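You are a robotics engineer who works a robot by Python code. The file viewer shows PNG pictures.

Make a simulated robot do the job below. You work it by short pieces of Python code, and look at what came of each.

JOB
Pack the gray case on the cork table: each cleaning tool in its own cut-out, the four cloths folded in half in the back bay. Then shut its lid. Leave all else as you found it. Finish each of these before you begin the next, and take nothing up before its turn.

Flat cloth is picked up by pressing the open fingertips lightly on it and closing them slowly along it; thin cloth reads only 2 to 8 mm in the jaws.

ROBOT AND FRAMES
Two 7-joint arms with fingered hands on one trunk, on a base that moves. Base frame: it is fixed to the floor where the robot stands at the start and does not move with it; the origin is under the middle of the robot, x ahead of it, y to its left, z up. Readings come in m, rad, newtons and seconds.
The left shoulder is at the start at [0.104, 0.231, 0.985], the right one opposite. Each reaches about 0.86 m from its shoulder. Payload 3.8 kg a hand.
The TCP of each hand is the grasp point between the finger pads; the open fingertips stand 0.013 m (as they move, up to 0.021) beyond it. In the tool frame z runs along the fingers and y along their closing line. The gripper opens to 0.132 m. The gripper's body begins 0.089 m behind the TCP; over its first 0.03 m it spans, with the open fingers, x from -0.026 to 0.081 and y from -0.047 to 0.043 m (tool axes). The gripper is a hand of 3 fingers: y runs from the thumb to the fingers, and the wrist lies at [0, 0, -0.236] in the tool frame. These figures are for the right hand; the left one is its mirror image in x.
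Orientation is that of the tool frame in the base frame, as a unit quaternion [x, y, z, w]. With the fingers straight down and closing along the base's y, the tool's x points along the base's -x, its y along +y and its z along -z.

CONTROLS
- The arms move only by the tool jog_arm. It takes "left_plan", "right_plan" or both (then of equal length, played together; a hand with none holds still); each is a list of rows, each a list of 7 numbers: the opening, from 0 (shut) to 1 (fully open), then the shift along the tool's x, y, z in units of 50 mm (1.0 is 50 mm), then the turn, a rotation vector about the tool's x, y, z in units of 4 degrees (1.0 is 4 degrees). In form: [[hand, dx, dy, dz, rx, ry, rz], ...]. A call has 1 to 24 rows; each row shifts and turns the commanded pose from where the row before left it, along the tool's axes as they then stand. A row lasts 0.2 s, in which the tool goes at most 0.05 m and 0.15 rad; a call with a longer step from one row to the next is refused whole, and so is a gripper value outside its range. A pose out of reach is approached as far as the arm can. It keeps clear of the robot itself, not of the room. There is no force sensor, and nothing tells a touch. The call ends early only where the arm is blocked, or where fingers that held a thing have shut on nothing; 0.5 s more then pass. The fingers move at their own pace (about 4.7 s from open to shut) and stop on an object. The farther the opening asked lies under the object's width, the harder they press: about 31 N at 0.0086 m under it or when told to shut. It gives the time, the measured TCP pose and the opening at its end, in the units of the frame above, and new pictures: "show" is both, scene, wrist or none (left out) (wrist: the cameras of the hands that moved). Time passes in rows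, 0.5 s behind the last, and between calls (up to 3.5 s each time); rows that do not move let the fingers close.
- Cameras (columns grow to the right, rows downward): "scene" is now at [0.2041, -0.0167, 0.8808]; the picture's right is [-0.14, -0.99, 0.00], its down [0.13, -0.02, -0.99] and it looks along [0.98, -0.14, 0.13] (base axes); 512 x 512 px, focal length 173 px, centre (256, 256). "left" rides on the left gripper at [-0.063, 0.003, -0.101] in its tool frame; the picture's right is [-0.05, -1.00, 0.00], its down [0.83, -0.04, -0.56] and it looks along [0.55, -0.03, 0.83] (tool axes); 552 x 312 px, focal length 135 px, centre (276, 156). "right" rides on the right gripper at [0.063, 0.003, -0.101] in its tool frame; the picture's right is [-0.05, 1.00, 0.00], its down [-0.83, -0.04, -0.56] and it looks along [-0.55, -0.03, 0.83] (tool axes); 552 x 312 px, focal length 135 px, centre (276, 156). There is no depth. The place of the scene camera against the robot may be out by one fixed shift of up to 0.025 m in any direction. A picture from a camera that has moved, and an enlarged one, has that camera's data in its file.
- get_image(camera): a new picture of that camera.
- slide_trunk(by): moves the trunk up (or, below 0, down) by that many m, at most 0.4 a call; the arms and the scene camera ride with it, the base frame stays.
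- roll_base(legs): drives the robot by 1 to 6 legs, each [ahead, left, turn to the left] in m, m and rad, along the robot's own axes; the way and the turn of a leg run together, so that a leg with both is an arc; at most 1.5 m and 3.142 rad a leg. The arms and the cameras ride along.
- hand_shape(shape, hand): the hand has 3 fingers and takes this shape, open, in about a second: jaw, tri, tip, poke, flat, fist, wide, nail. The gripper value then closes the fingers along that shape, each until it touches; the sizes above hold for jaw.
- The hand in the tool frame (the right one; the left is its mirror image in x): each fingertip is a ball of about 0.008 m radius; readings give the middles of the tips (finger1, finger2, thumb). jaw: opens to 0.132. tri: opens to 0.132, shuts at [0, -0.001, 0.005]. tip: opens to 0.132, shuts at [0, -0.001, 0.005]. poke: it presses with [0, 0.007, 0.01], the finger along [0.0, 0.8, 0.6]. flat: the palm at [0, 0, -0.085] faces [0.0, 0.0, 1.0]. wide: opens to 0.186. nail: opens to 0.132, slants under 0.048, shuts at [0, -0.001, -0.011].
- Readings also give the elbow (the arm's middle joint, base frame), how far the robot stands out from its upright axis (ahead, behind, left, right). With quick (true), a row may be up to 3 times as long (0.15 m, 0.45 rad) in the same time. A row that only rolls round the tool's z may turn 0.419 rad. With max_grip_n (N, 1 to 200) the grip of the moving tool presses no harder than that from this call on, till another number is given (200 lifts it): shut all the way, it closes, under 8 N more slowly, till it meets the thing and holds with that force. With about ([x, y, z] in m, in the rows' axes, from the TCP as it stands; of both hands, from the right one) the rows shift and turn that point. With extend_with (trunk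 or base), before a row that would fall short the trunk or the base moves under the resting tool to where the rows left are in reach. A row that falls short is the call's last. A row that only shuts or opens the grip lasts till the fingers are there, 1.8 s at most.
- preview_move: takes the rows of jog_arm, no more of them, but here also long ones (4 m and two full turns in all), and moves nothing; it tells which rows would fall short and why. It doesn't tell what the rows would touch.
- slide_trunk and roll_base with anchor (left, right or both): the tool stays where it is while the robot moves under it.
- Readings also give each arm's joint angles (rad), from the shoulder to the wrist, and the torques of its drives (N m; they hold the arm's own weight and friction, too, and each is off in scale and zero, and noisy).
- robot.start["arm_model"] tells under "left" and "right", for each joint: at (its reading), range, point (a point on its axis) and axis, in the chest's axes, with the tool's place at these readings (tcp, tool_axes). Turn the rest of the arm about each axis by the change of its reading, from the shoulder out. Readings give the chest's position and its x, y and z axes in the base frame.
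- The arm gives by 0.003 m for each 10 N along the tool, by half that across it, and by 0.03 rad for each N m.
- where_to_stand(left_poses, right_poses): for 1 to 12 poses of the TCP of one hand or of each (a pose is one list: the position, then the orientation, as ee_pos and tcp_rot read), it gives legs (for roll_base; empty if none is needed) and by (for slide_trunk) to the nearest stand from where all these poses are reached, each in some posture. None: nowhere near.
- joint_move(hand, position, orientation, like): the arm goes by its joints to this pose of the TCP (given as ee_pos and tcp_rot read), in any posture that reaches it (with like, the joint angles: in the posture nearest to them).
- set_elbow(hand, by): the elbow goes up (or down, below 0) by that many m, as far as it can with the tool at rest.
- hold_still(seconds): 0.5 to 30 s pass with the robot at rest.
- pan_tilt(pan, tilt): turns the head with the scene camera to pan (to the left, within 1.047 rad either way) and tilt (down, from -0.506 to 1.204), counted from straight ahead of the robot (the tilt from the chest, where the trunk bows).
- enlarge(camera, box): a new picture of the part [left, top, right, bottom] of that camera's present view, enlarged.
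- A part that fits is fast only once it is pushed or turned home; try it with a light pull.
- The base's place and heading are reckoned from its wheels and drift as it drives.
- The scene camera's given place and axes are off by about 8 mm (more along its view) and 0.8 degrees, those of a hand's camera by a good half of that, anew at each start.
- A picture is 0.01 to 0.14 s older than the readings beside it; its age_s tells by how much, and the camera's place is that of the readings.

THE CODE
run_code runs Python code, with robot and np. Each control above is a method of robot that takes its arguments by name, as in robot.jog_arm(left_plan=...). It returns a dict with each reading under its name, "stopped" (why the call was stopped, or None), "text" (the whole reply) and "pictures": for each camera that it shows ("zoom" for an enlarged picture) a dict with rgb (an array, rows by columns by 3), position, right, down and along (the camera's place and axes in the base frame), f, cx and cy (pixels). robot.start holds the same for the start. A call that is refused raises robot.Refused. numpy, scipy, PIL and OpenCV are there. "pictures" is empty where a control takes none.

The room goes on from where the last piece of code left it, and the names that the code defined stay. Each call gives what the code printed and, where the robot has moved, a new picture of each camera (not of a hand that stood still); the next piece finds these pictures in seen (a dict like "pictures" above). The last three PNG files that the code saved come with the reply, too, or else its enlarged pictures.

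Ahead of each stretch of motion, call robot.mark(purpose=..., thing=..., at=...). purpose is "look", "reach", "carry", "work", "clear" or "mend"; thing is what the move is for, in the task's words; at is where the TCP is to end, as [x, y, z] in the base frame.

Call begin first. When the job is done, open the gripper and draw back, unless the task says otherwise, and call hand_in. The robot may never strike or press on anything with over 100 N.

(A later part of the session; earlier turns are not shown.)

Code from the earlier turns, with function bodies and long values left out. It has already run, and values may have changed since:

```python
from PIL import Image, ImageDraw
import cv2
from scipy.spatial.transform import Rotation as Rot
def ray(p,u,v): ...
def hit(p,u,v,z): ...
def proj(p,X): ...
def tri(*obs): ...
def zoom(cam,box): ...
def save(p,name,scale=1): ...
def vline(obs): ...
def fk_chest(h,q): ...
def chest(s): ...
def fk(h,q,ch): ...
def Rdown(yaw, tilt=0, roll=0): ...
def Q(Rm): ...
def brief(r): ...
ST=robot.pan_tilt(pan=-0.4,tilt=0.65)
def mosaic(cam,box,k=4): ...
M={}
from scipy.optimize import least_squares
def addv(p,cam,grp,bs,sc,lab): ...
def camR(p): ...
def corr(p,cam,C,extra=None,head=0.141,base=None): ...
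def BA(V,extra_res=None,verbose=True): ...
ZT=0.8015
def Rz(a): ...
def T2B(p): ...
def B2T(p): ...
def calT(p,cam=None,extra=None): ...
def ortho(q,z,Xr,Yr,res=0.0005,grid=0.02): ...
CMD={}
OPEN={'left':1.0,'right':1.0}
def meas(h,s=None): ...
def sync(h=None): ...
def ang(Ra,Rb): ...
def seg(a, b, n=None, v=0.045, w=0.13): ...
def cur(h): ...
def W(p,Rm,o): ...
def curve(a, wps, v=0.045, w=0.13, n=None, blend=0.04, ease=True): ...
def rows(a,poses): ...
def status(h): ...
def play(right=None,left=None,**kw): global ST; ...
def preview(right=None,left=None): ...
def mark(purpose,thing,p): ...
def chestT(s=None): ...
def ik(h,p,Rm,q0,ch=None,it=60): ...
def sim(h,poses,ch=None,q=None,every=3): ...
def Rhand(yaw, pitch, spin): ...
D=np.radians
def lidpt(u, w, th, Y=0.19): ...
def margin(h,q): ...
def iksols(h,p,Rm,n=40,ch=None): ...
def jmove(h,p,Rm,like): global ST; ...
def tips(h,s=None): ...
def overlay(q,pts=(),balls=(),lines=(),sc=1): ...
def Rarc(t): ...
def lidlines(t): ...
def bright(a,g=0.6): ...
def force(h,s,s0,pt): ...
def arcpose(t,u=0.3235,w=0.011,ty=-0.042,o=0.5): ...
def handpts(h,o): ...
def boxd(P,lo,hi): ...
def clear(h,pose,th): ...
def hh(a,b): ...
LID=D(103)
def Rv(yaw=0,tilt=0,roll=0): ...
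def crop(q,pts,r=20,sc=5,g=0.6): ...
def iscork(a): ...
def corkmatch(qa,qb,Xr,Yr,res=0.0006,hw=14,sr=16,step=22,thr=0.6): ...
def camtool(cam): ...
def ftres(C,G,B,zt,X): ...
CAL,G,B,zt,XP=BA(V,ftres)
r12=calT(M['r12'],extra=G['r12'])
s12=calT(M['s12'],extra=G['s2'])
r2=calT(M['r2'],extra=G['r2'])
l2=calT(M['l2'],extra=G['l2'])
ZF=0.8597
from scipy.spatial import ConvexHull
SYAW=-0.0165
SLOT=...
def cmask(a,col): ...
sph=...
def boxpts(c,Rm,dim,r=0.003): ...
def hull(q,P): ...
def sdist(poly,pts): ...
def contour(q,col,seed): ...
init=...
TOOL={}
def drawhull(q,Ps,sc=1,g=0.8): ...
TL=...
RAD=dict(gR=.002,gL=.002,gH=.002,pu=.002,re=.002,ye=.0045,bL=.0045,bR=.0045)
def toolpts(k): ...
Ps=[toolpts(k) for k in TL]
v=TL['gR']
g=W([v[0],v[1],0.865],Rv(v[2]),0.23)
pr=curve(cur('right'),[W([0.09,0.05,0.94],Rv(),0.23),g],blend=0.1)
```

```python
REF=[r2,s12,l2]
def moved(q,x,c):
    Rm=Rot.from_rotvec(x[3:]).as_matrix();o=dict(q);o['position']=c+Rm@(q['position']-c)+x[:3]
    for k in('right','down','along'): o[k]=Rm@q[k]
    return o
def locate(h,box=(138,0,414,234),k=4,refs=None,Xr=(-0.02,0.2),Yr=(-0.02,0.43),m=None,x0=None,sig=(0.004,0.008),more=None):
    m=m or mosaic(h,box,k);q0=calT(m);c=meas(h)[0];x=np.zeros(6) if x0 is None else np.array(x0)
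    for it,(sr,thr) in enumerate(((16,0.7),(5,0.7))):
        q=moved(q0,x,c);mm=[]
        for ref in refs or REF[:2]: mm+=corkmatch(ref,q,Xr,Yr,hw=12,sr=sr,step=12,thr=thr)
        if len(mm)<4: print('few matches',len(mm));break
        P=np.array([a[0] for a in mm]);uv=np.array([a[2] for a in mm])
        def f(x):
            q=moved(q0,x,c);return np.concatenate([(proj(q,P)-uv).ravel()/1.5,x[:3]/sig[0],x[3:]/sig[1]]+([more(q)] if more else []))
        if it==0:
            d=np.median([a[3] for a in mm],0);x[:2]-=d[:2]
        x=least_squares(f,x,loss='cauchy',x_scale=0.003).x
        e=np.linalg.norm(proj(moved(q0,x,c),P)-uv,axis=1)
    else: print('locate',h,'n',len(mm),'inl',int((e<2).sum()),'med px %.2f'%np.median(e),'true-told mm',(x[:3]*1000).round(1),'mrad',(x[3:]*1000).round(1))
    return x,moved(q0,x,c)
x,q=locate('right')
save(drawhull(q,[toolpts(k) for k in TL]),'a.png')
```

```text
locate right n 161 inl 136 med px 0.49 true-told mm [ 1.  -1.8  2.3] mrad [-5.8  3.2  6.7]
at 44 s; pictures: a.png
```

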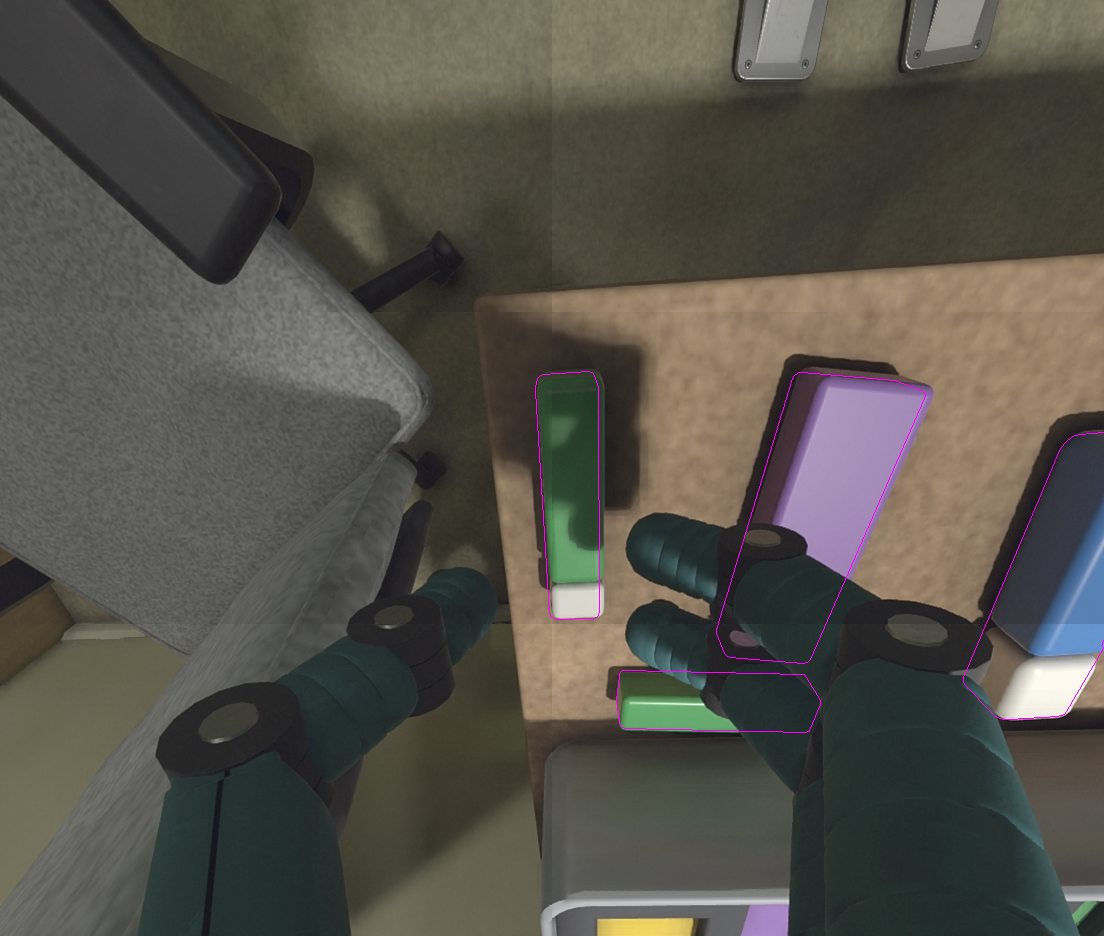

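```python
def truepose(h,x):
    p,Rm=meas(h);return p+x[:3],Rot.from_rotvec(x[3:]).as_matrix()@Rm
def cmdfor(h,x,p,Rm,o):
    pt,Rt=truepose(h,x);return W(CMD[h][0]+(np.array(p)-pt),Rm@Rt.T@CMD[h][1],o)
ZFL=0.851
def carry_path(a,slot,Hg,Rp,off=(0,0,0),above=0.009):
    # a: grasp pose; Hg: TCP height over the tool's underside
    s=SLOT[slot];e=np.array([s[0],s[1],ZF+above+Hg])-np.array(off)
    top=0.905+Hg
    return curve(a,[W([a[0][0],a[0][1],top],a[1],0.0),W([e[0],e[1],top],Rp,0.0),W(e,Rp,0.0)],blend=0.05,v=0.04)
def pick(k,x,Rg,slot,Rp,name,dy=0,dx=0,Hg=None,grip=12,off=None):
    v=TL[k];Hg=Hg or v[5];g=cmdfor('right',x,[v[0]+dx,v[1]+dy,ZT+Hg],Rg,OPEN['right'])
    a=cur('right');d=curve(a,[W(g[0]+[0,0,0.022],g[1],g[2]),g],n=4,blend=0.01);gc=W(g[0],g[1],0.0)
    mark('reach',name,g[0]);play(right=d+[g,gc,gc],max_grip_n=grip)
    print('grip',ST['right_opening'],ST['right_fingertips'])
    return Hg
def carry(slot,Hg,Rp,name,off,**kw):
    pr=carry_path(cur('right'),slot,Hg,Rp,off,**kw);mark('carry',name,pr[-1][0]);play(right=pr)
Hg=pick('gR',x,Rv(-0.0065),'green3',Rv(SYAW),'green cleaning tool',dy=0.0008)
if ST['right_opening']>0.01: carry('green3',Hg,Rv(SYAW),'green cleaning tool',x[:3]+[0,-0.001,0])
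```

```text
t 46.5
right T [0.0546 0.0262 0.8176] err mm [ 0.2 -1.2  1.1] ang 0.005 open 0.0141 q [0.827, 1.595, -1.005, 2.119, 1.395, -1.166, -0.771] elb [-0.159 -0.147  1.174]
grip 0.0141 [[0.0127, 0.0163, 0.0047], [-0.0126, 0.0152, 0.0044], [0.0002, -0.0144, 0.0039]]
t 49.0
right T [0.2345 0.148  0.885 ] err mm [ 0.2 -0.2  1.1] ang 0.004 open 0.0141 q [1.288, 1.007, -1.002, 1.531, 1.41, -1.585, -0.792] elb [-0.001 -0.036  1.123]
at 49 s; pictures: scene, right
```

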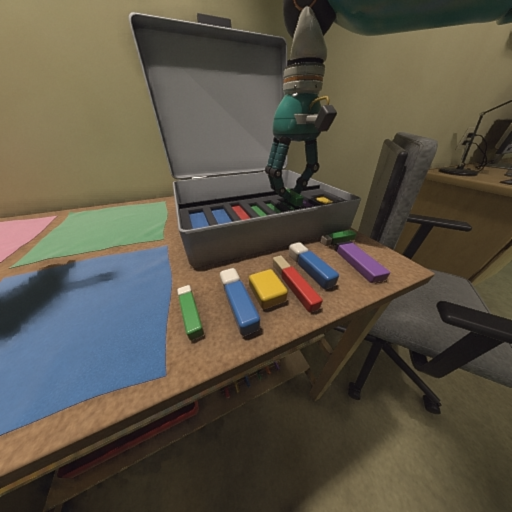

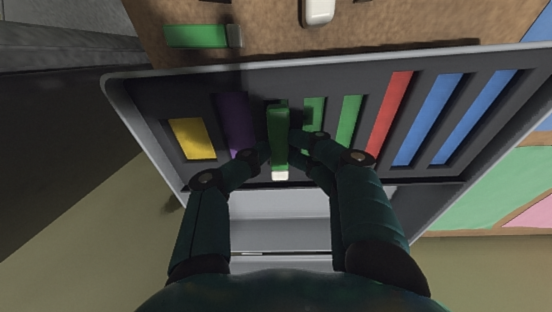

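```python
def slotpoly(k,z=ZF):
    x,y,L_,W_=SLOT[k];return np.array([x,y,z])+np.array([[1,1,0],[1,-1,0],[-1,-1,0],[-1,1,0],[1,1,0]])*[L_/2,W_/2,0]@Rz(SYAW).T
def drawall(q,Ps,sc=1,g=0.6,lines=None):
    im=Image.fromarray(drawhull(q,Ps,sc,g));d=ImageDraw.Draw(im)
    for ln in (lines if lines is not None else [slotpoly(k) for k in SLOT]): d.line([tuple(x) for x in proj(q,ln)*sc],fill=(0,255,255))
    return np.array(im)
def held(k,x,Hg,d=(0,0,0),yaw=0,rel=np.eye(3)):
    p,Rm=truepose('right',x);Rb=Rm@np.diag([-1.,1,-1])@rel;v=TL[k]
    c=p+Rb@[0,0,-Hg+v[5]/2]+np.array(d);return c,Rz(yaw)@Rb
def showheld(k,c,Rb,q,sq):
    P=boxpts(c,Rb,TL[k][3:6],RAD[k]);save(drawall(q,[P],1.3),'a.png');save(drawall(sq,[P],2),'b.png')
    print('tool centre',c,'rpy',Rot.from_matrix(Rb).as_euler('xyz'),'bottom over foam %.4f'%(c[2]-TL[k][5]/2-ZF))
def sview(box): return calT(mosaic('scene',box,6),extra=G['s2'])
x,q=locate('right',box=(138,0,552,195));sq=sview([240,160,325,245])
c,Rb=held('gR',x,Hg);showheld('gR',c,Rb,q,sq)
```

```text
locate right n 39 inl 29 med px 0.97 true-told mm [ 3.6 -2.8  0.2] mrad [-6.5 29.3  4.3]
tool centre [0.2378 0.1452 0.8764] rpy [-0.0067  0.0332 -0.0123] bottom over foam 0.0080
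at 49 s; pictures: b.png
```

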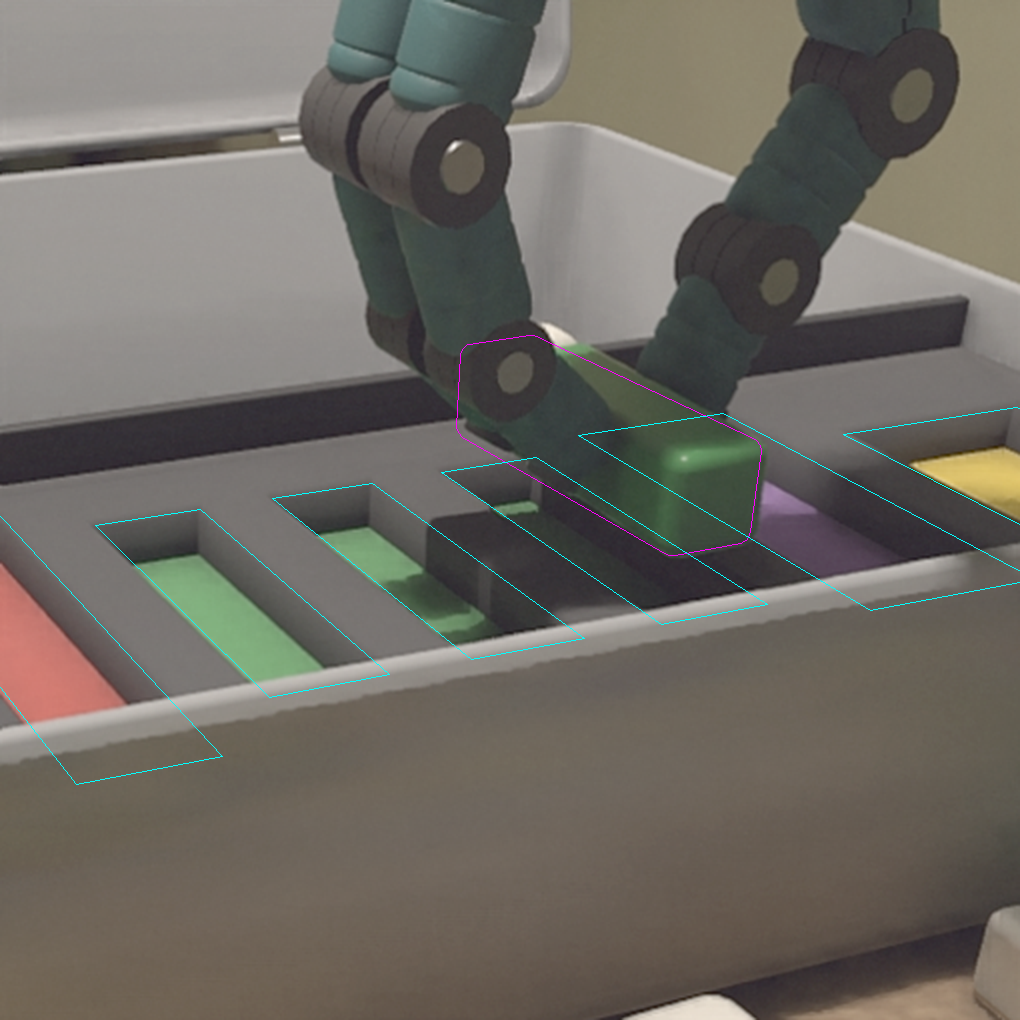

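```python
FILLED=set()
def slotcol(k): return k.rstrip('123')
def ccw(uv): return uv[ConvexHull(uv).vertices]
def slotterm(q,skip=()):
    items=[]
    for k in SLOT:
        if k in FILLED or k in skip: continue
        m=cv2.morphologyEx(cmask(q['rgb'],slotcol(k)).astype(np.uint8),cv2.MORPH_OPEN,np.ones((3,3),np.uint8))
        cs,_=cv2.findContours(m,cv2.RETR_EXTERNAL,cv2.CHAIN_APPROX_NONE)
        if not cs: continue
        c=np.vstack([c[:,0] for c in cs]).astype(float)[::6]+0.5
        c=c[(c[:,0]>3)&(c[:,1]>3)&(c[:,0]<m.shape[1]-3)&(c[:,1]<m.shape[0]-3)]
        if len(c)==0: continue
        d=np.maximum(sdist(ccw(proj(q,slotpoly(k)[:4])),c),sdist(ccw(proj(q,slotpoly(k,ZFL)[:4])),c))
        c=c[np.abs(d)<18]
        if len(c)>10: items.append((k,c))
    def more(q):
        return np.concatenate([np.zeros(0)]+[(np.maximum(sdist(ccw(proj(q,slotpoly(k)[:4])),c),sdist(ccw(proj(q,slotpoly(k,ZFL)[:4])),c))+0.5)/2 for k,c in items])
    return more
def locate2(skip=(),box=(138,0,552,195),x0=(0.001,-0.003,0.001,-0.005,0,0.003)):
    m=mosaic('right',box,4);q=moved(calT(m),np.array(x0),meas('right')[0])
    more=slotterm(q,skip);x,q=locate('right',m=m,x0=x0,more=more,refs=REF[:2]+[r12])
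    print('slot px %.2f'%np.median(np.abs(more(q)*2)) if len(more(q)) else 'no slot edges');return x,q
def showheld(k,c,Rb,q,sq):
    P=boxpts(c,Rb,TL[k][3:6],RAD[k]);save(drawall(q,[P],1)[:,:1400],'a.png');save(drawall(sq,[P],2),'b.png')
    print('tool centre',c,'rpy',Rot.from_matrix(Rb).as_euler('xyz'),'bottom over foam %.4f'%(c[2]-TL[k][5]/2-ZF))
x,q=locate2(skip=['green3'])
c,Rb=held('gR',x,Hg);showheld('gR',c,Rb,q,sq)
```

```text
locate right n 89 inl 65 med px 0.91 true-told mm [ 0.9 -2.3  2.2] mrad [-7.8  2.5  3.1]
slot px 1.42
tool centre [0.2353 0.1457 0.8784] rpy [-0.0076  0.0064 -0.0135] bottom over foam 0.0100
at 49 s; pictures: a.png, b.png
```

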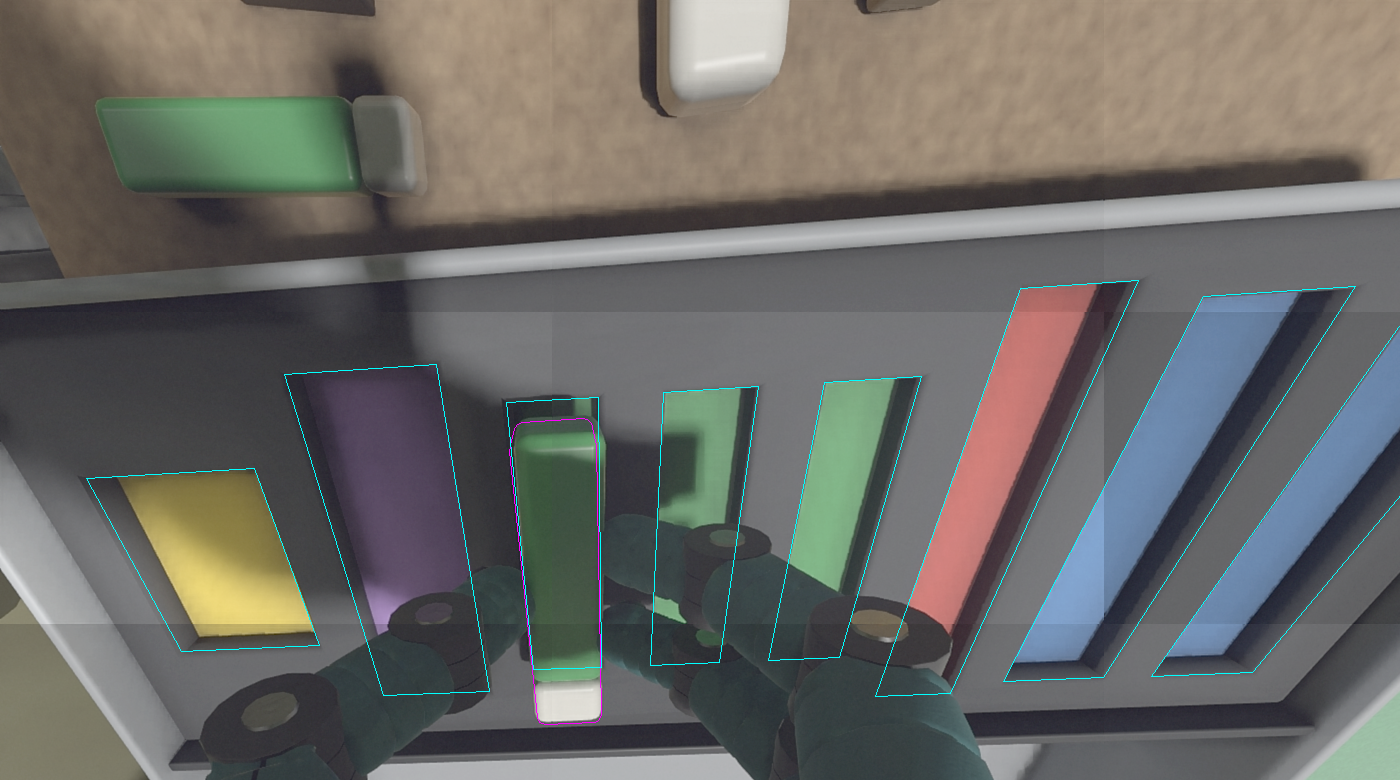

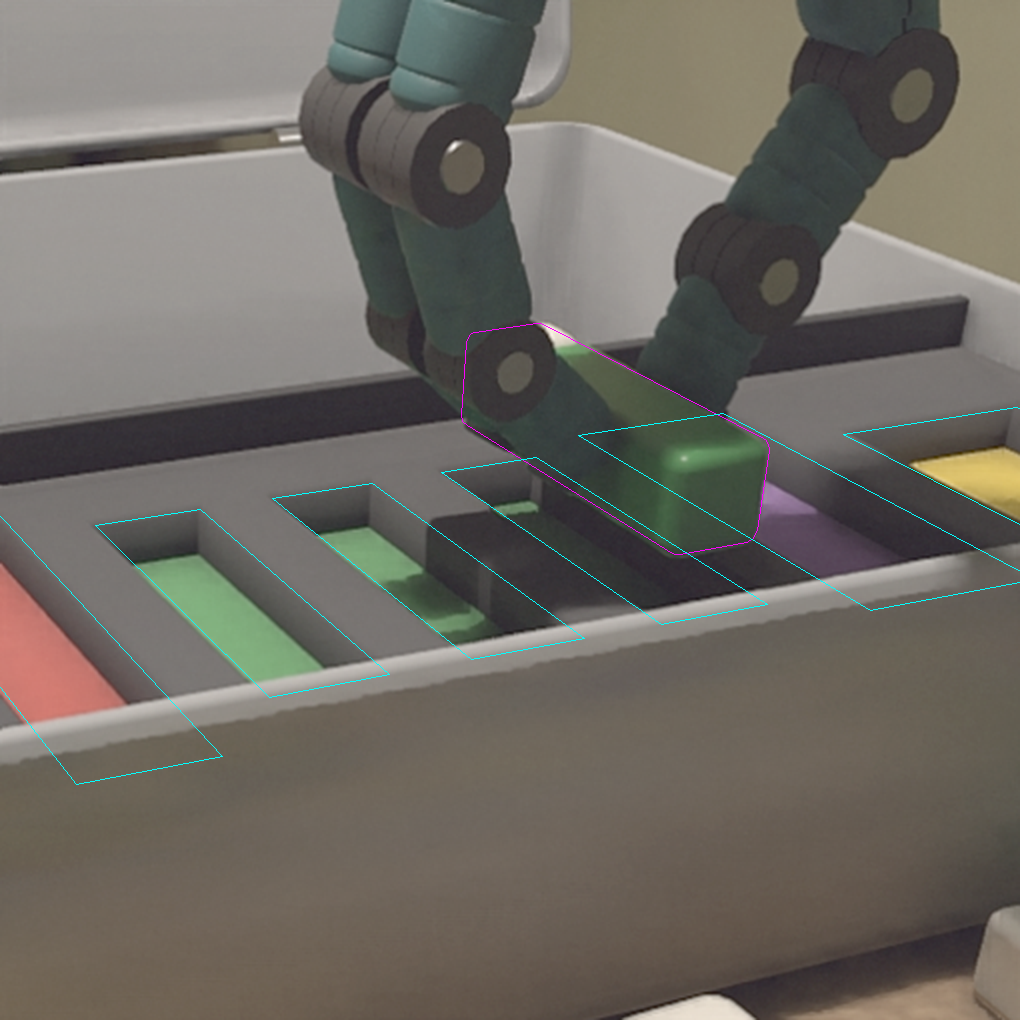

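```python
def place(k,slot,c,Rb,name,nxt,depth=0.004,gap=0.007,width=None,dxy=(0,0)):
    s=SLOT[slot];v=TL[k];a=cur('right')
    dR=Rz(SYAW)@Rb.T
    tgt=np.array([s[0]+dxy[0],s[1]+dxy[1],ZF-depth+v[5]/2])
    e=W(a[0]+tgt-c,dR@a[1],0.0);print('shift mm',((tgt-c)*1000).round(1),'turn',Rot.from_matrix(dR).as_rotvec())
    mid=W([e[0][0],e[0][1],a[0][2]-0.003],e[1],0.0)
    mark('carry',name,e[0]);play(right=[mid]+seg(mid,e,n=3))
    o=((width or v[4])+gap)/0.132;eo=W(e[0],e[1],o);up=W(e[0]+[0,0,0.03],e[1],o)
    mark('clear',name,up[0]);FILLED.add(slot)
    play(right=[eo,eo,W(e[0]+[0,0,0.008],e[1],o),up])
def approach(k,Rg,name,o,z=0.865,off=(0.001,-0.002,0.002),dx=0,dy=0,via=None):
    v=TL[k];a=cur('right');g=W(np.array([v[0]+dx,v[1]+dy,z])-off,Rg,o)
    mid=Rot.from_matrix([a[1],Rg]).mean().as_matrix()
    wps=via or [W([a[0][0]-0.03,a[0][1]+(g[0][1]-a[0][1])*0.2,0.93],a[1],o),W([g[0][0]+0.01,g[0][1],0.925],Rg,o)]
    pr=curve(a,wps+[g],blend=0.05);print('clear',min(clear('right',x,LID)[0] for x in pr))
    mark('reach',name,g[0]);play(right=pr)
place('gR','green3',c+[0,0.0005,0],Rb,'green cleaning tool',None)
approach('pu',Rv(-0.141),'purple cleaning tool',0.335)
x,q=locate('right');sq=sview([180,165,350,250])
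save(drawhull(q,[toolpts(k) for k in TL if k!='gR']),'a.png');save(drawall(sq,[],1.5),'b.png')
```

```text
shift mm [ -0.   -0.8 -14. ] turn [ 0.0075 -0.0065 -0.0031]
t 50.1
right T [0.2346 0.1472 0.8711] err mm [ 0.4 -0.2  1.2] ang 0.005 open 0.0141 q [1.262, 1.005, -1.004, 1.534, 1.389, -1.552, -0.794] elb [-0.003 -0.038  1.116]
t 52.0
right T [0.2344 0.1462 0.9005] err mm [ 0.2 -1.2  0.6] ang 0.005 open 0.0253 q [1.299, 1.026, -0.979, 1.553, 1.422, -1.604, -0.787] elb [-0.002 -0.04   1.129]
clear 0.024
t 53.7
right T [0.0689 0.0989 0.8634] err mm [ 0.4 -0.8  0.4] ang 0.004 open 0.0445 q [0.967, 1.436, -0.932, 2.196, 1.414, -1.412, -0.44] elb [-0.116 -0.13   1.152]
locate right n 181 inl 141 med px 0.58 true-told mm [ 1.3 -2.4  2. ] mrad [-6.   1.9  6.2]
at 54 s; pictures: scene, right, a.png, b.png
```

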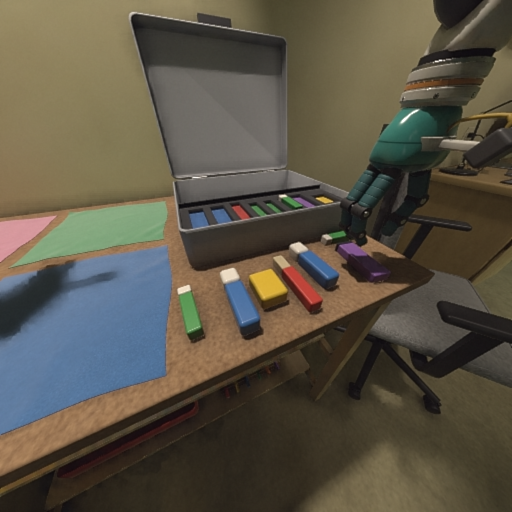

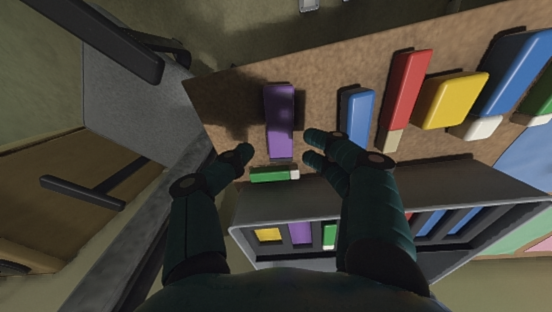

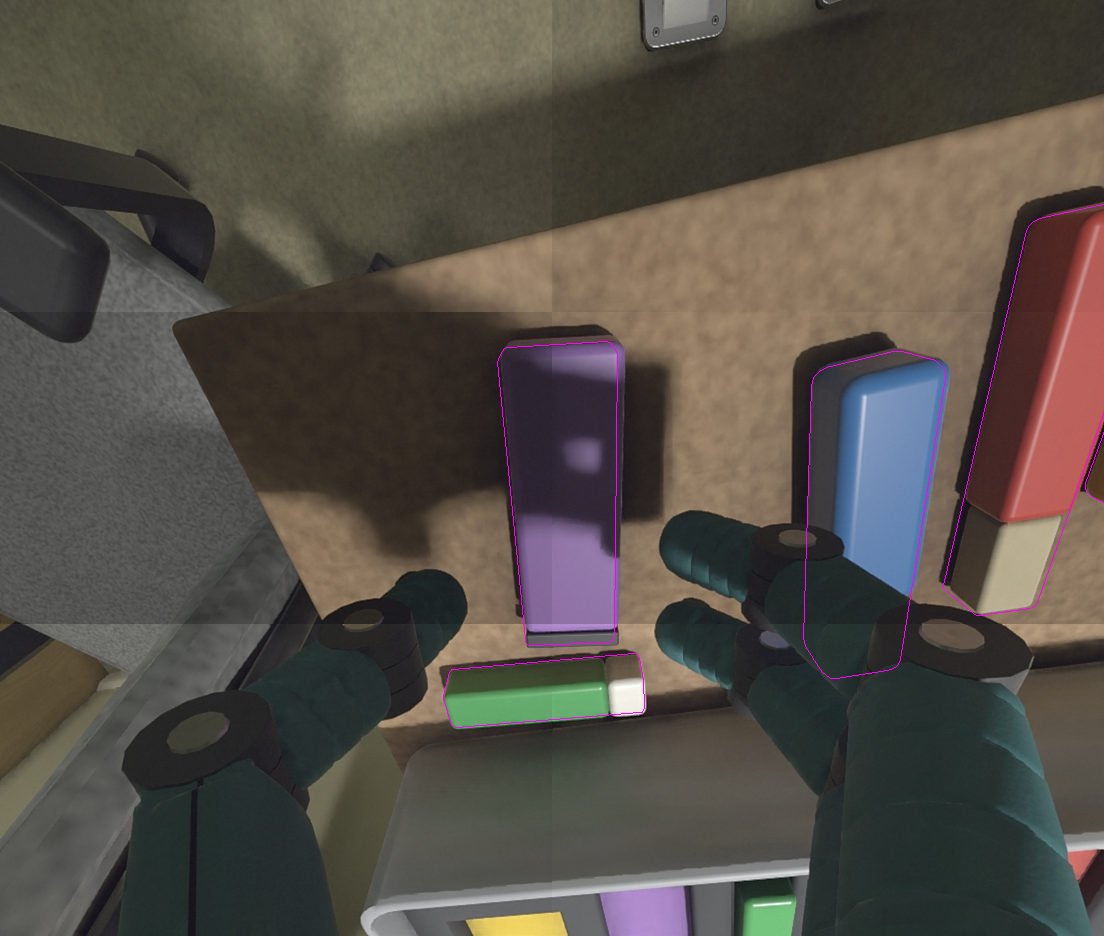

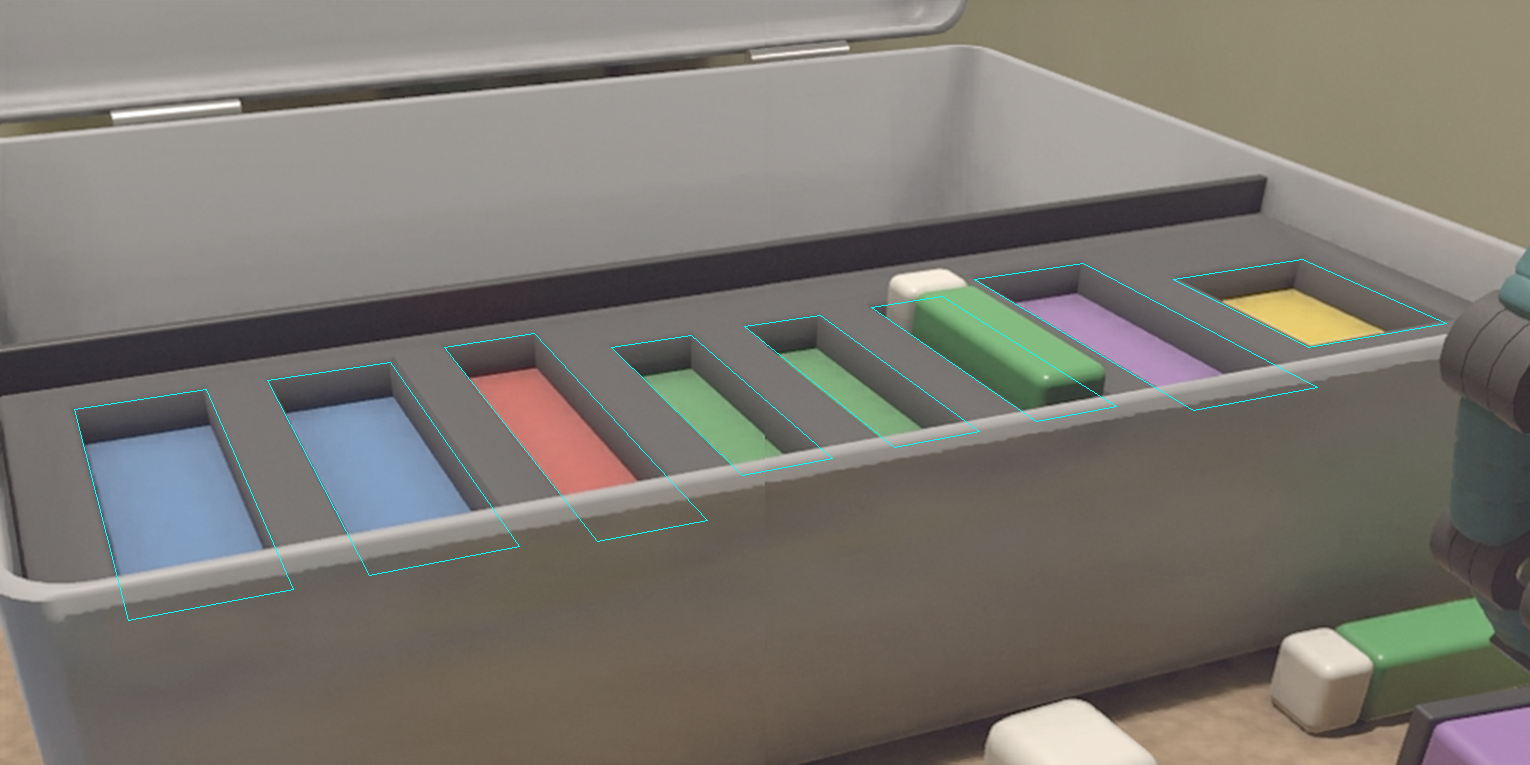

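```python
OFF=np.array([0.001,-0.0024,0.002]);ROFF=Rot.from_rotvec([0.006,-0.002,-0.004]).as_matrix()
Hg=pick('pu',x,Rv(-0.141),'purple',None,'purple cleaning tool',dy=0.0003,Hg=0.018)
if ST['right_opening']>0.02:
    carry('purple',Hg,ROFF@Rv(SYAW),'purple cleaning tool',OFF)
    x,q=locate2(skip=['purple']);sq=sview([260,160,345,245])
    c,Rb=held('pu',x,Hg);showheld('pu',c,Rb,q,sq)
```

```text
t 56.2
right T [0.0685 0.1007 0.8173] err mm [ 0.6 -0.5  0.2] ang 0.002 open 0.0298 q [0.897, 1.375, -0.979, 2.15, 1.302, -1.344, -0.428] elb [-0.114 -0.128  1.126]
grip 0.0298 [[0.012, 0.0223, 0.0054], [-0.0121, 0.0221, 0.0052], [-0.0001, -0.0223, 0.0031]]
t 58.4
right T [0.234  0.1046 0.8845] err mm [ 0.7 -0.5 -0.2] ang 0.004 open 0.0291 q [1.241, 1.084, -0.972, 1.515, 1.428, -1.562, -0.89] elb [-0.019 -0.057  1.127]
locate right n 60 inl 30 med px 1.89 true-told mm [ 0.6 -2.1  2.6] mrad [-9.9  2.8  3.3]
slot px 0.80
tool centre [0.2346 0.1024 0.8776] rpy [-0.004   0.0023 -0.0132] bottom over foam 0.0094
at 58 s; pictures: scene, right, a.png, b.png
```

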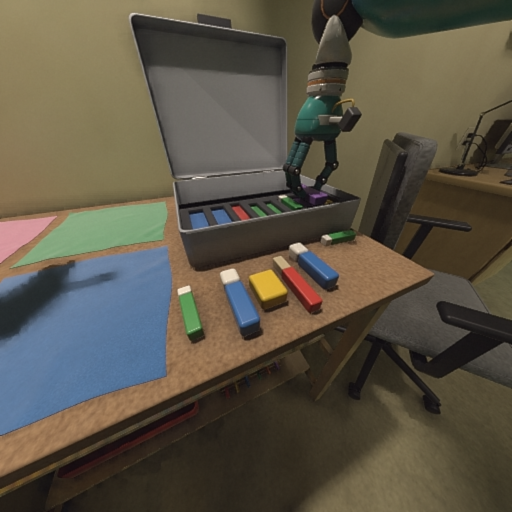

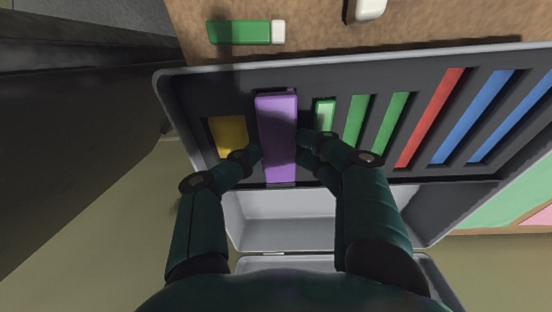

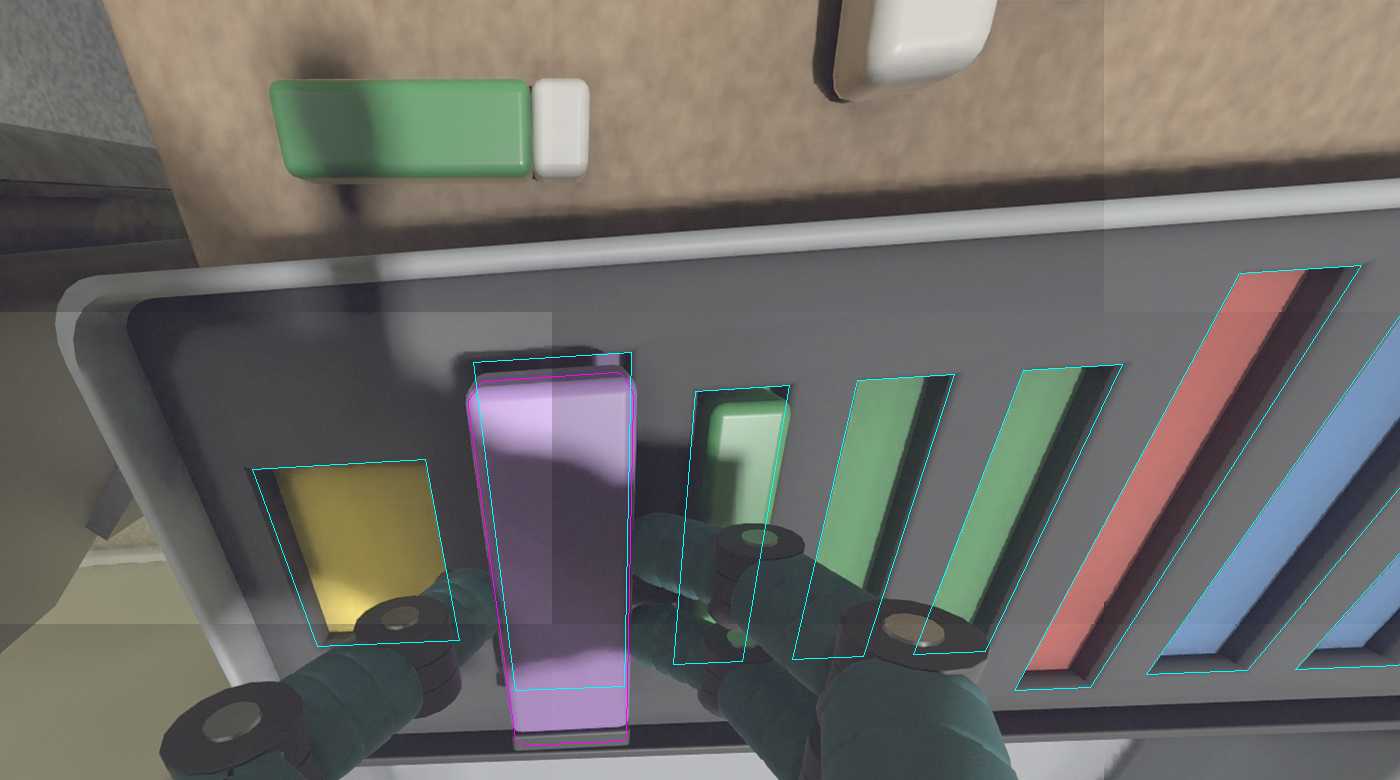

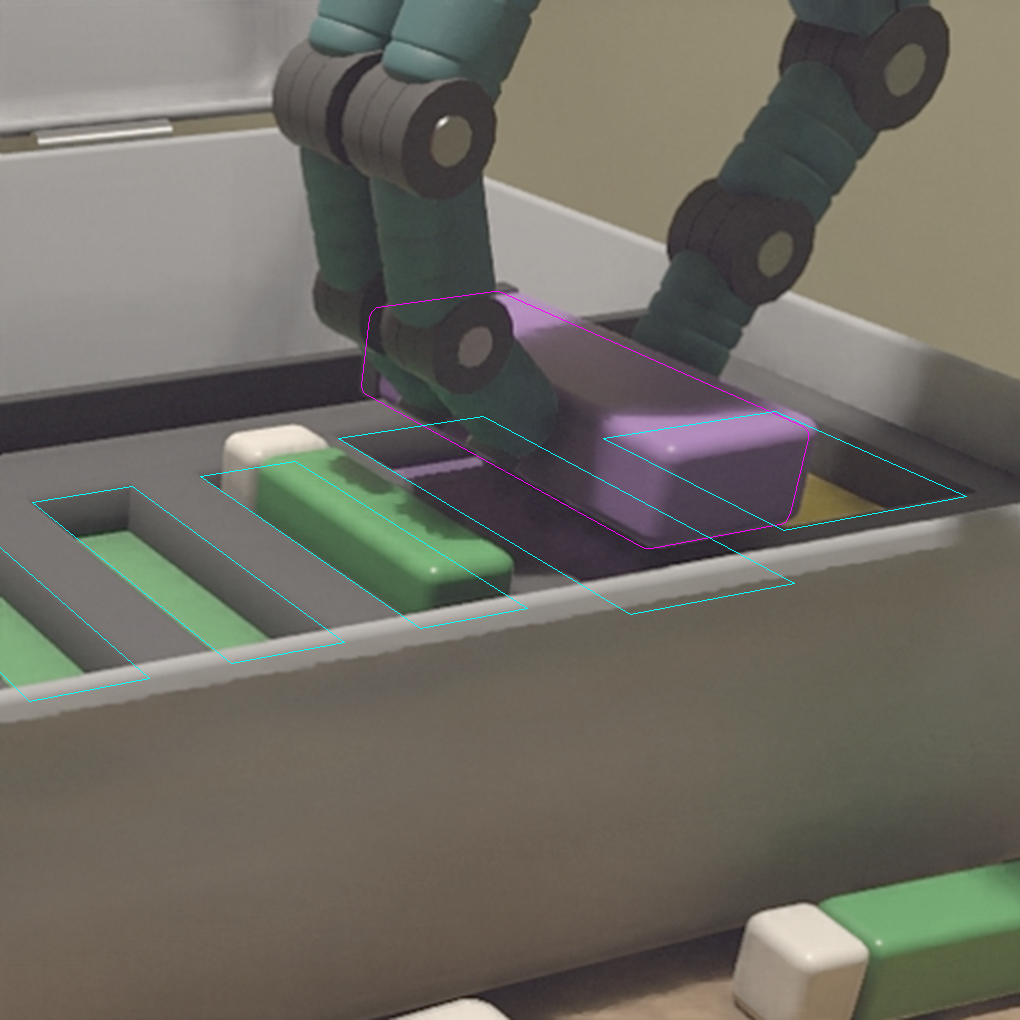

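```python
place('pu','purple',c+[-0.0004,0.0002,0],Rb,'purple cleaning tool',None,depth=0.003,gap=0.005)
def approach(k,Rg,name,o,z=0.865,dx=0,dy=0,via=None,go=True):
    v=TL[k];a=cur('right');Rg=ROFF@Rg;g=W(np.array([v[0]+dx,v[1]+dy,z])-OFF,Rg,o)
    wps=via or [W([a[0][0]-0.03,a[0][1]+(g[0][1]-a[0][1])*0.2,0.93],a[1],o),W([g[0][0]+0.01,g[0][1],0.925],Rg,o)]
    pr=curve(a,wps+[g],blend=0.05);print('clear',min(clear('right',x,LID)[0] for x in pr),'hands',min(hh(cur('left'),x) for x in pr))
    r=robot.preview_move(right_plan=rows(a,pr[:24]));print(r['text'].split('\n')[0])
    if go and 'every row' in r['text']: mark('reach',name,g[0]);play(right=pr);return True
    return False
if approach('gL',Rv(0.07),'green cleaning tool',0.215):
    x,q=locate('right',Yr=(0.1,0.45));sq=sview([180,165,350,250])
    save(drawhull(q,[toolpts(k) for k in TL if k not in('gR','pu','gH')]),'a.png');save(drawall(sq,[],1.5),'b.png')
```

```text
shift mm [  0.1   0.1 -12.4] turn [ 0.004  -0.0023 -0.0033]
t 59.4
right T [0.2341 0.1048 0.8732] err mm [ 0.7 -0.3  0.9] ang 0.001 open 0.0291 q [1.223, 1.077, -0.976, 1.51, 1.414, -1.539, -0.888] elb [-0.02  -0.057  1.121]
t 61.3
right T [0.2332 0.1048 0.9025] err mm [-0.2 -0.4  0.2] ang 0.001 open 0.0358 q [1.258, 1.1, -0.951, 1.532, 1.445, -1.592, -0.88] elb [-0.019 -0.059  1.134]
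clear 0.022 hands 0.125
every row is in reach
t 63.8
right T [0.0807 0.3878 0.8637] err mm [-0.2 -0.   0.7] ang 0.003 open 0.0278 q [1.374, 0.578, -1.168, 1.922, 1.285, -1.656, -0.07] elb [0.052 0.089 1.081]
locate right n 124 inl 119 med px 0.65 true-told mm [ 3.3 -3.5  0.9] mrad [-5.8 -3.2  2.9]
at 64 s; pictures: scene, right, a.png, b.png
```

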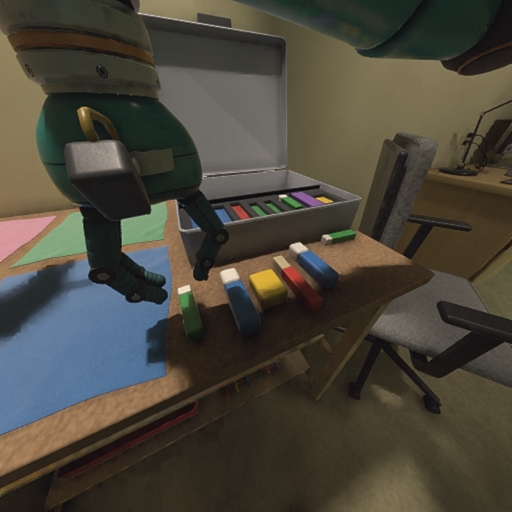

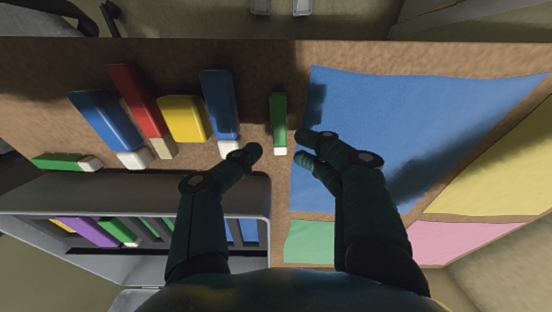

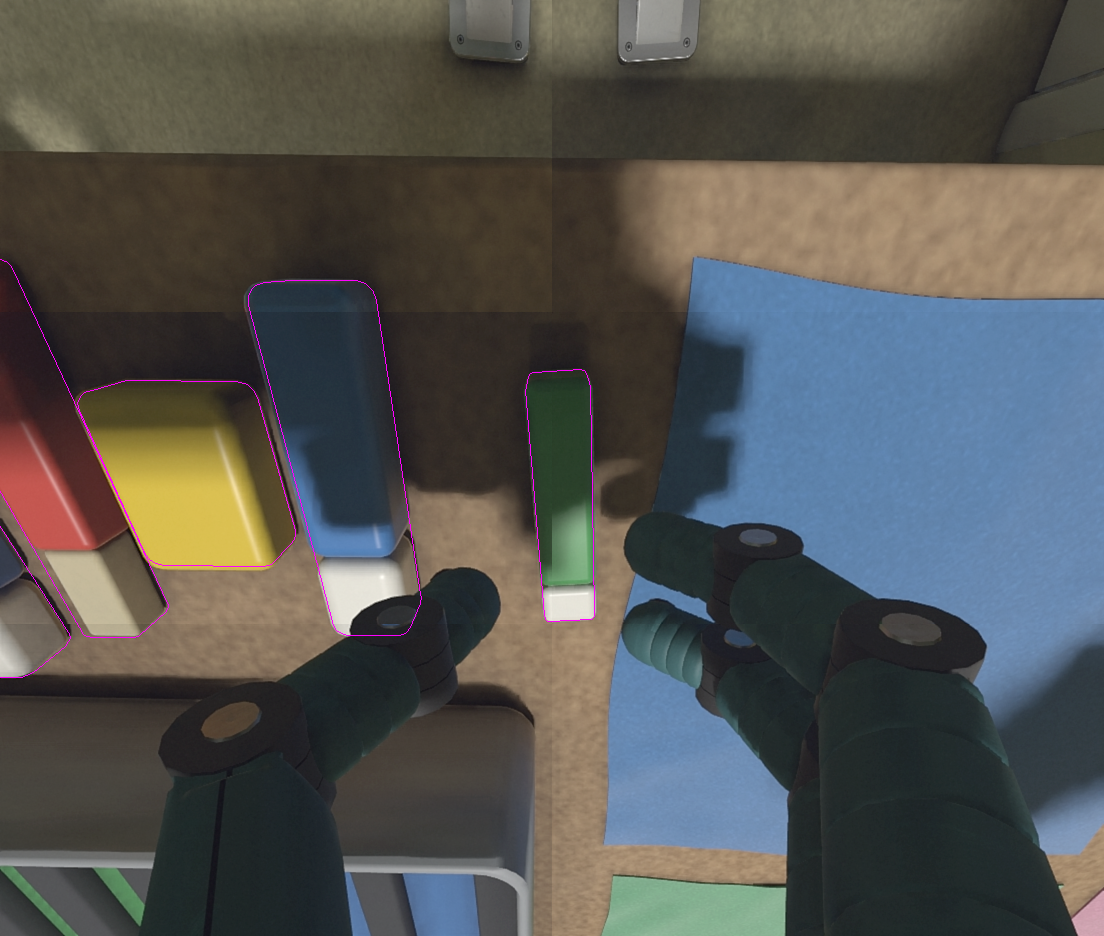

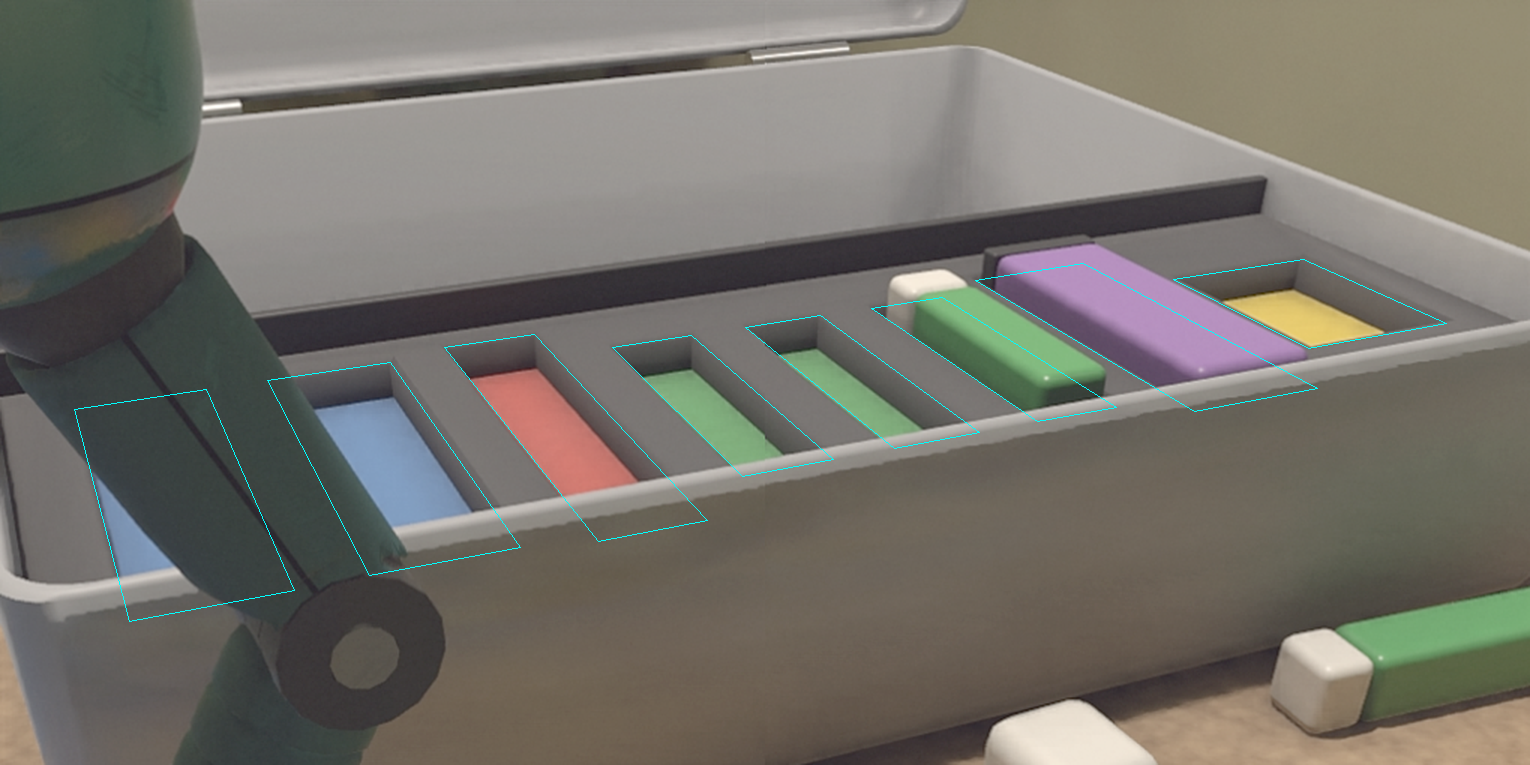

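```python
Hg=pick('gL',x,Rv(0.07),'green1',None,'green cleaning tool',Hg=0.0185)
if ST['right_opening']>0.01:
    carry('green1',Hg,ROFF@Rv(SYAW),'green cleaning tool',OFF)
    x,q=locate2(skip=['green1'],box=(60,0,474,195));sq=sview([215,165,300,250])
    c,Rb=held('gL',x,Hg);showheld('gL',c,Rb,q,sq)
```

```text
t 66.3
right T [0.0788 0.3878 0.8189] err mm [-0.  -1.2  0.5] ang 0.003 open 0.0141 q [1.311, 0.553, -1.227, 1.873, 1.206, -1.597, -0.098] elb [0.043 0.09  1.058]
grip 0.0141 [[0.012, 0.0141, 0.0049], [-0.0122, 0.0131, 0.0048], [0.0004, -0.0159, 0.0036]]
t 68.9
right T [0.2353 0.2197 0.8849] err mm [-0.1 -0.2 -0.3] ang 0.005 open 0.0141 q [1.342, 0.864, -1.019, 1.524, 1.374, -1.609, -0.66] elb [0.025 0.004 1.113]
locate right n 120 inl 95 med px 0.93 true-told mm [ 1.5 -3.1  2.3] mrad [-6.   0.4  2.6]
slot px 1.49
tool centre [0.2368 0.2166 0.8774] rpy [ 0.0017 -0.0042 -0.0139] bottom over foam 0.0090
at 69 s; pictures: scene, right, a.png, b.png
```

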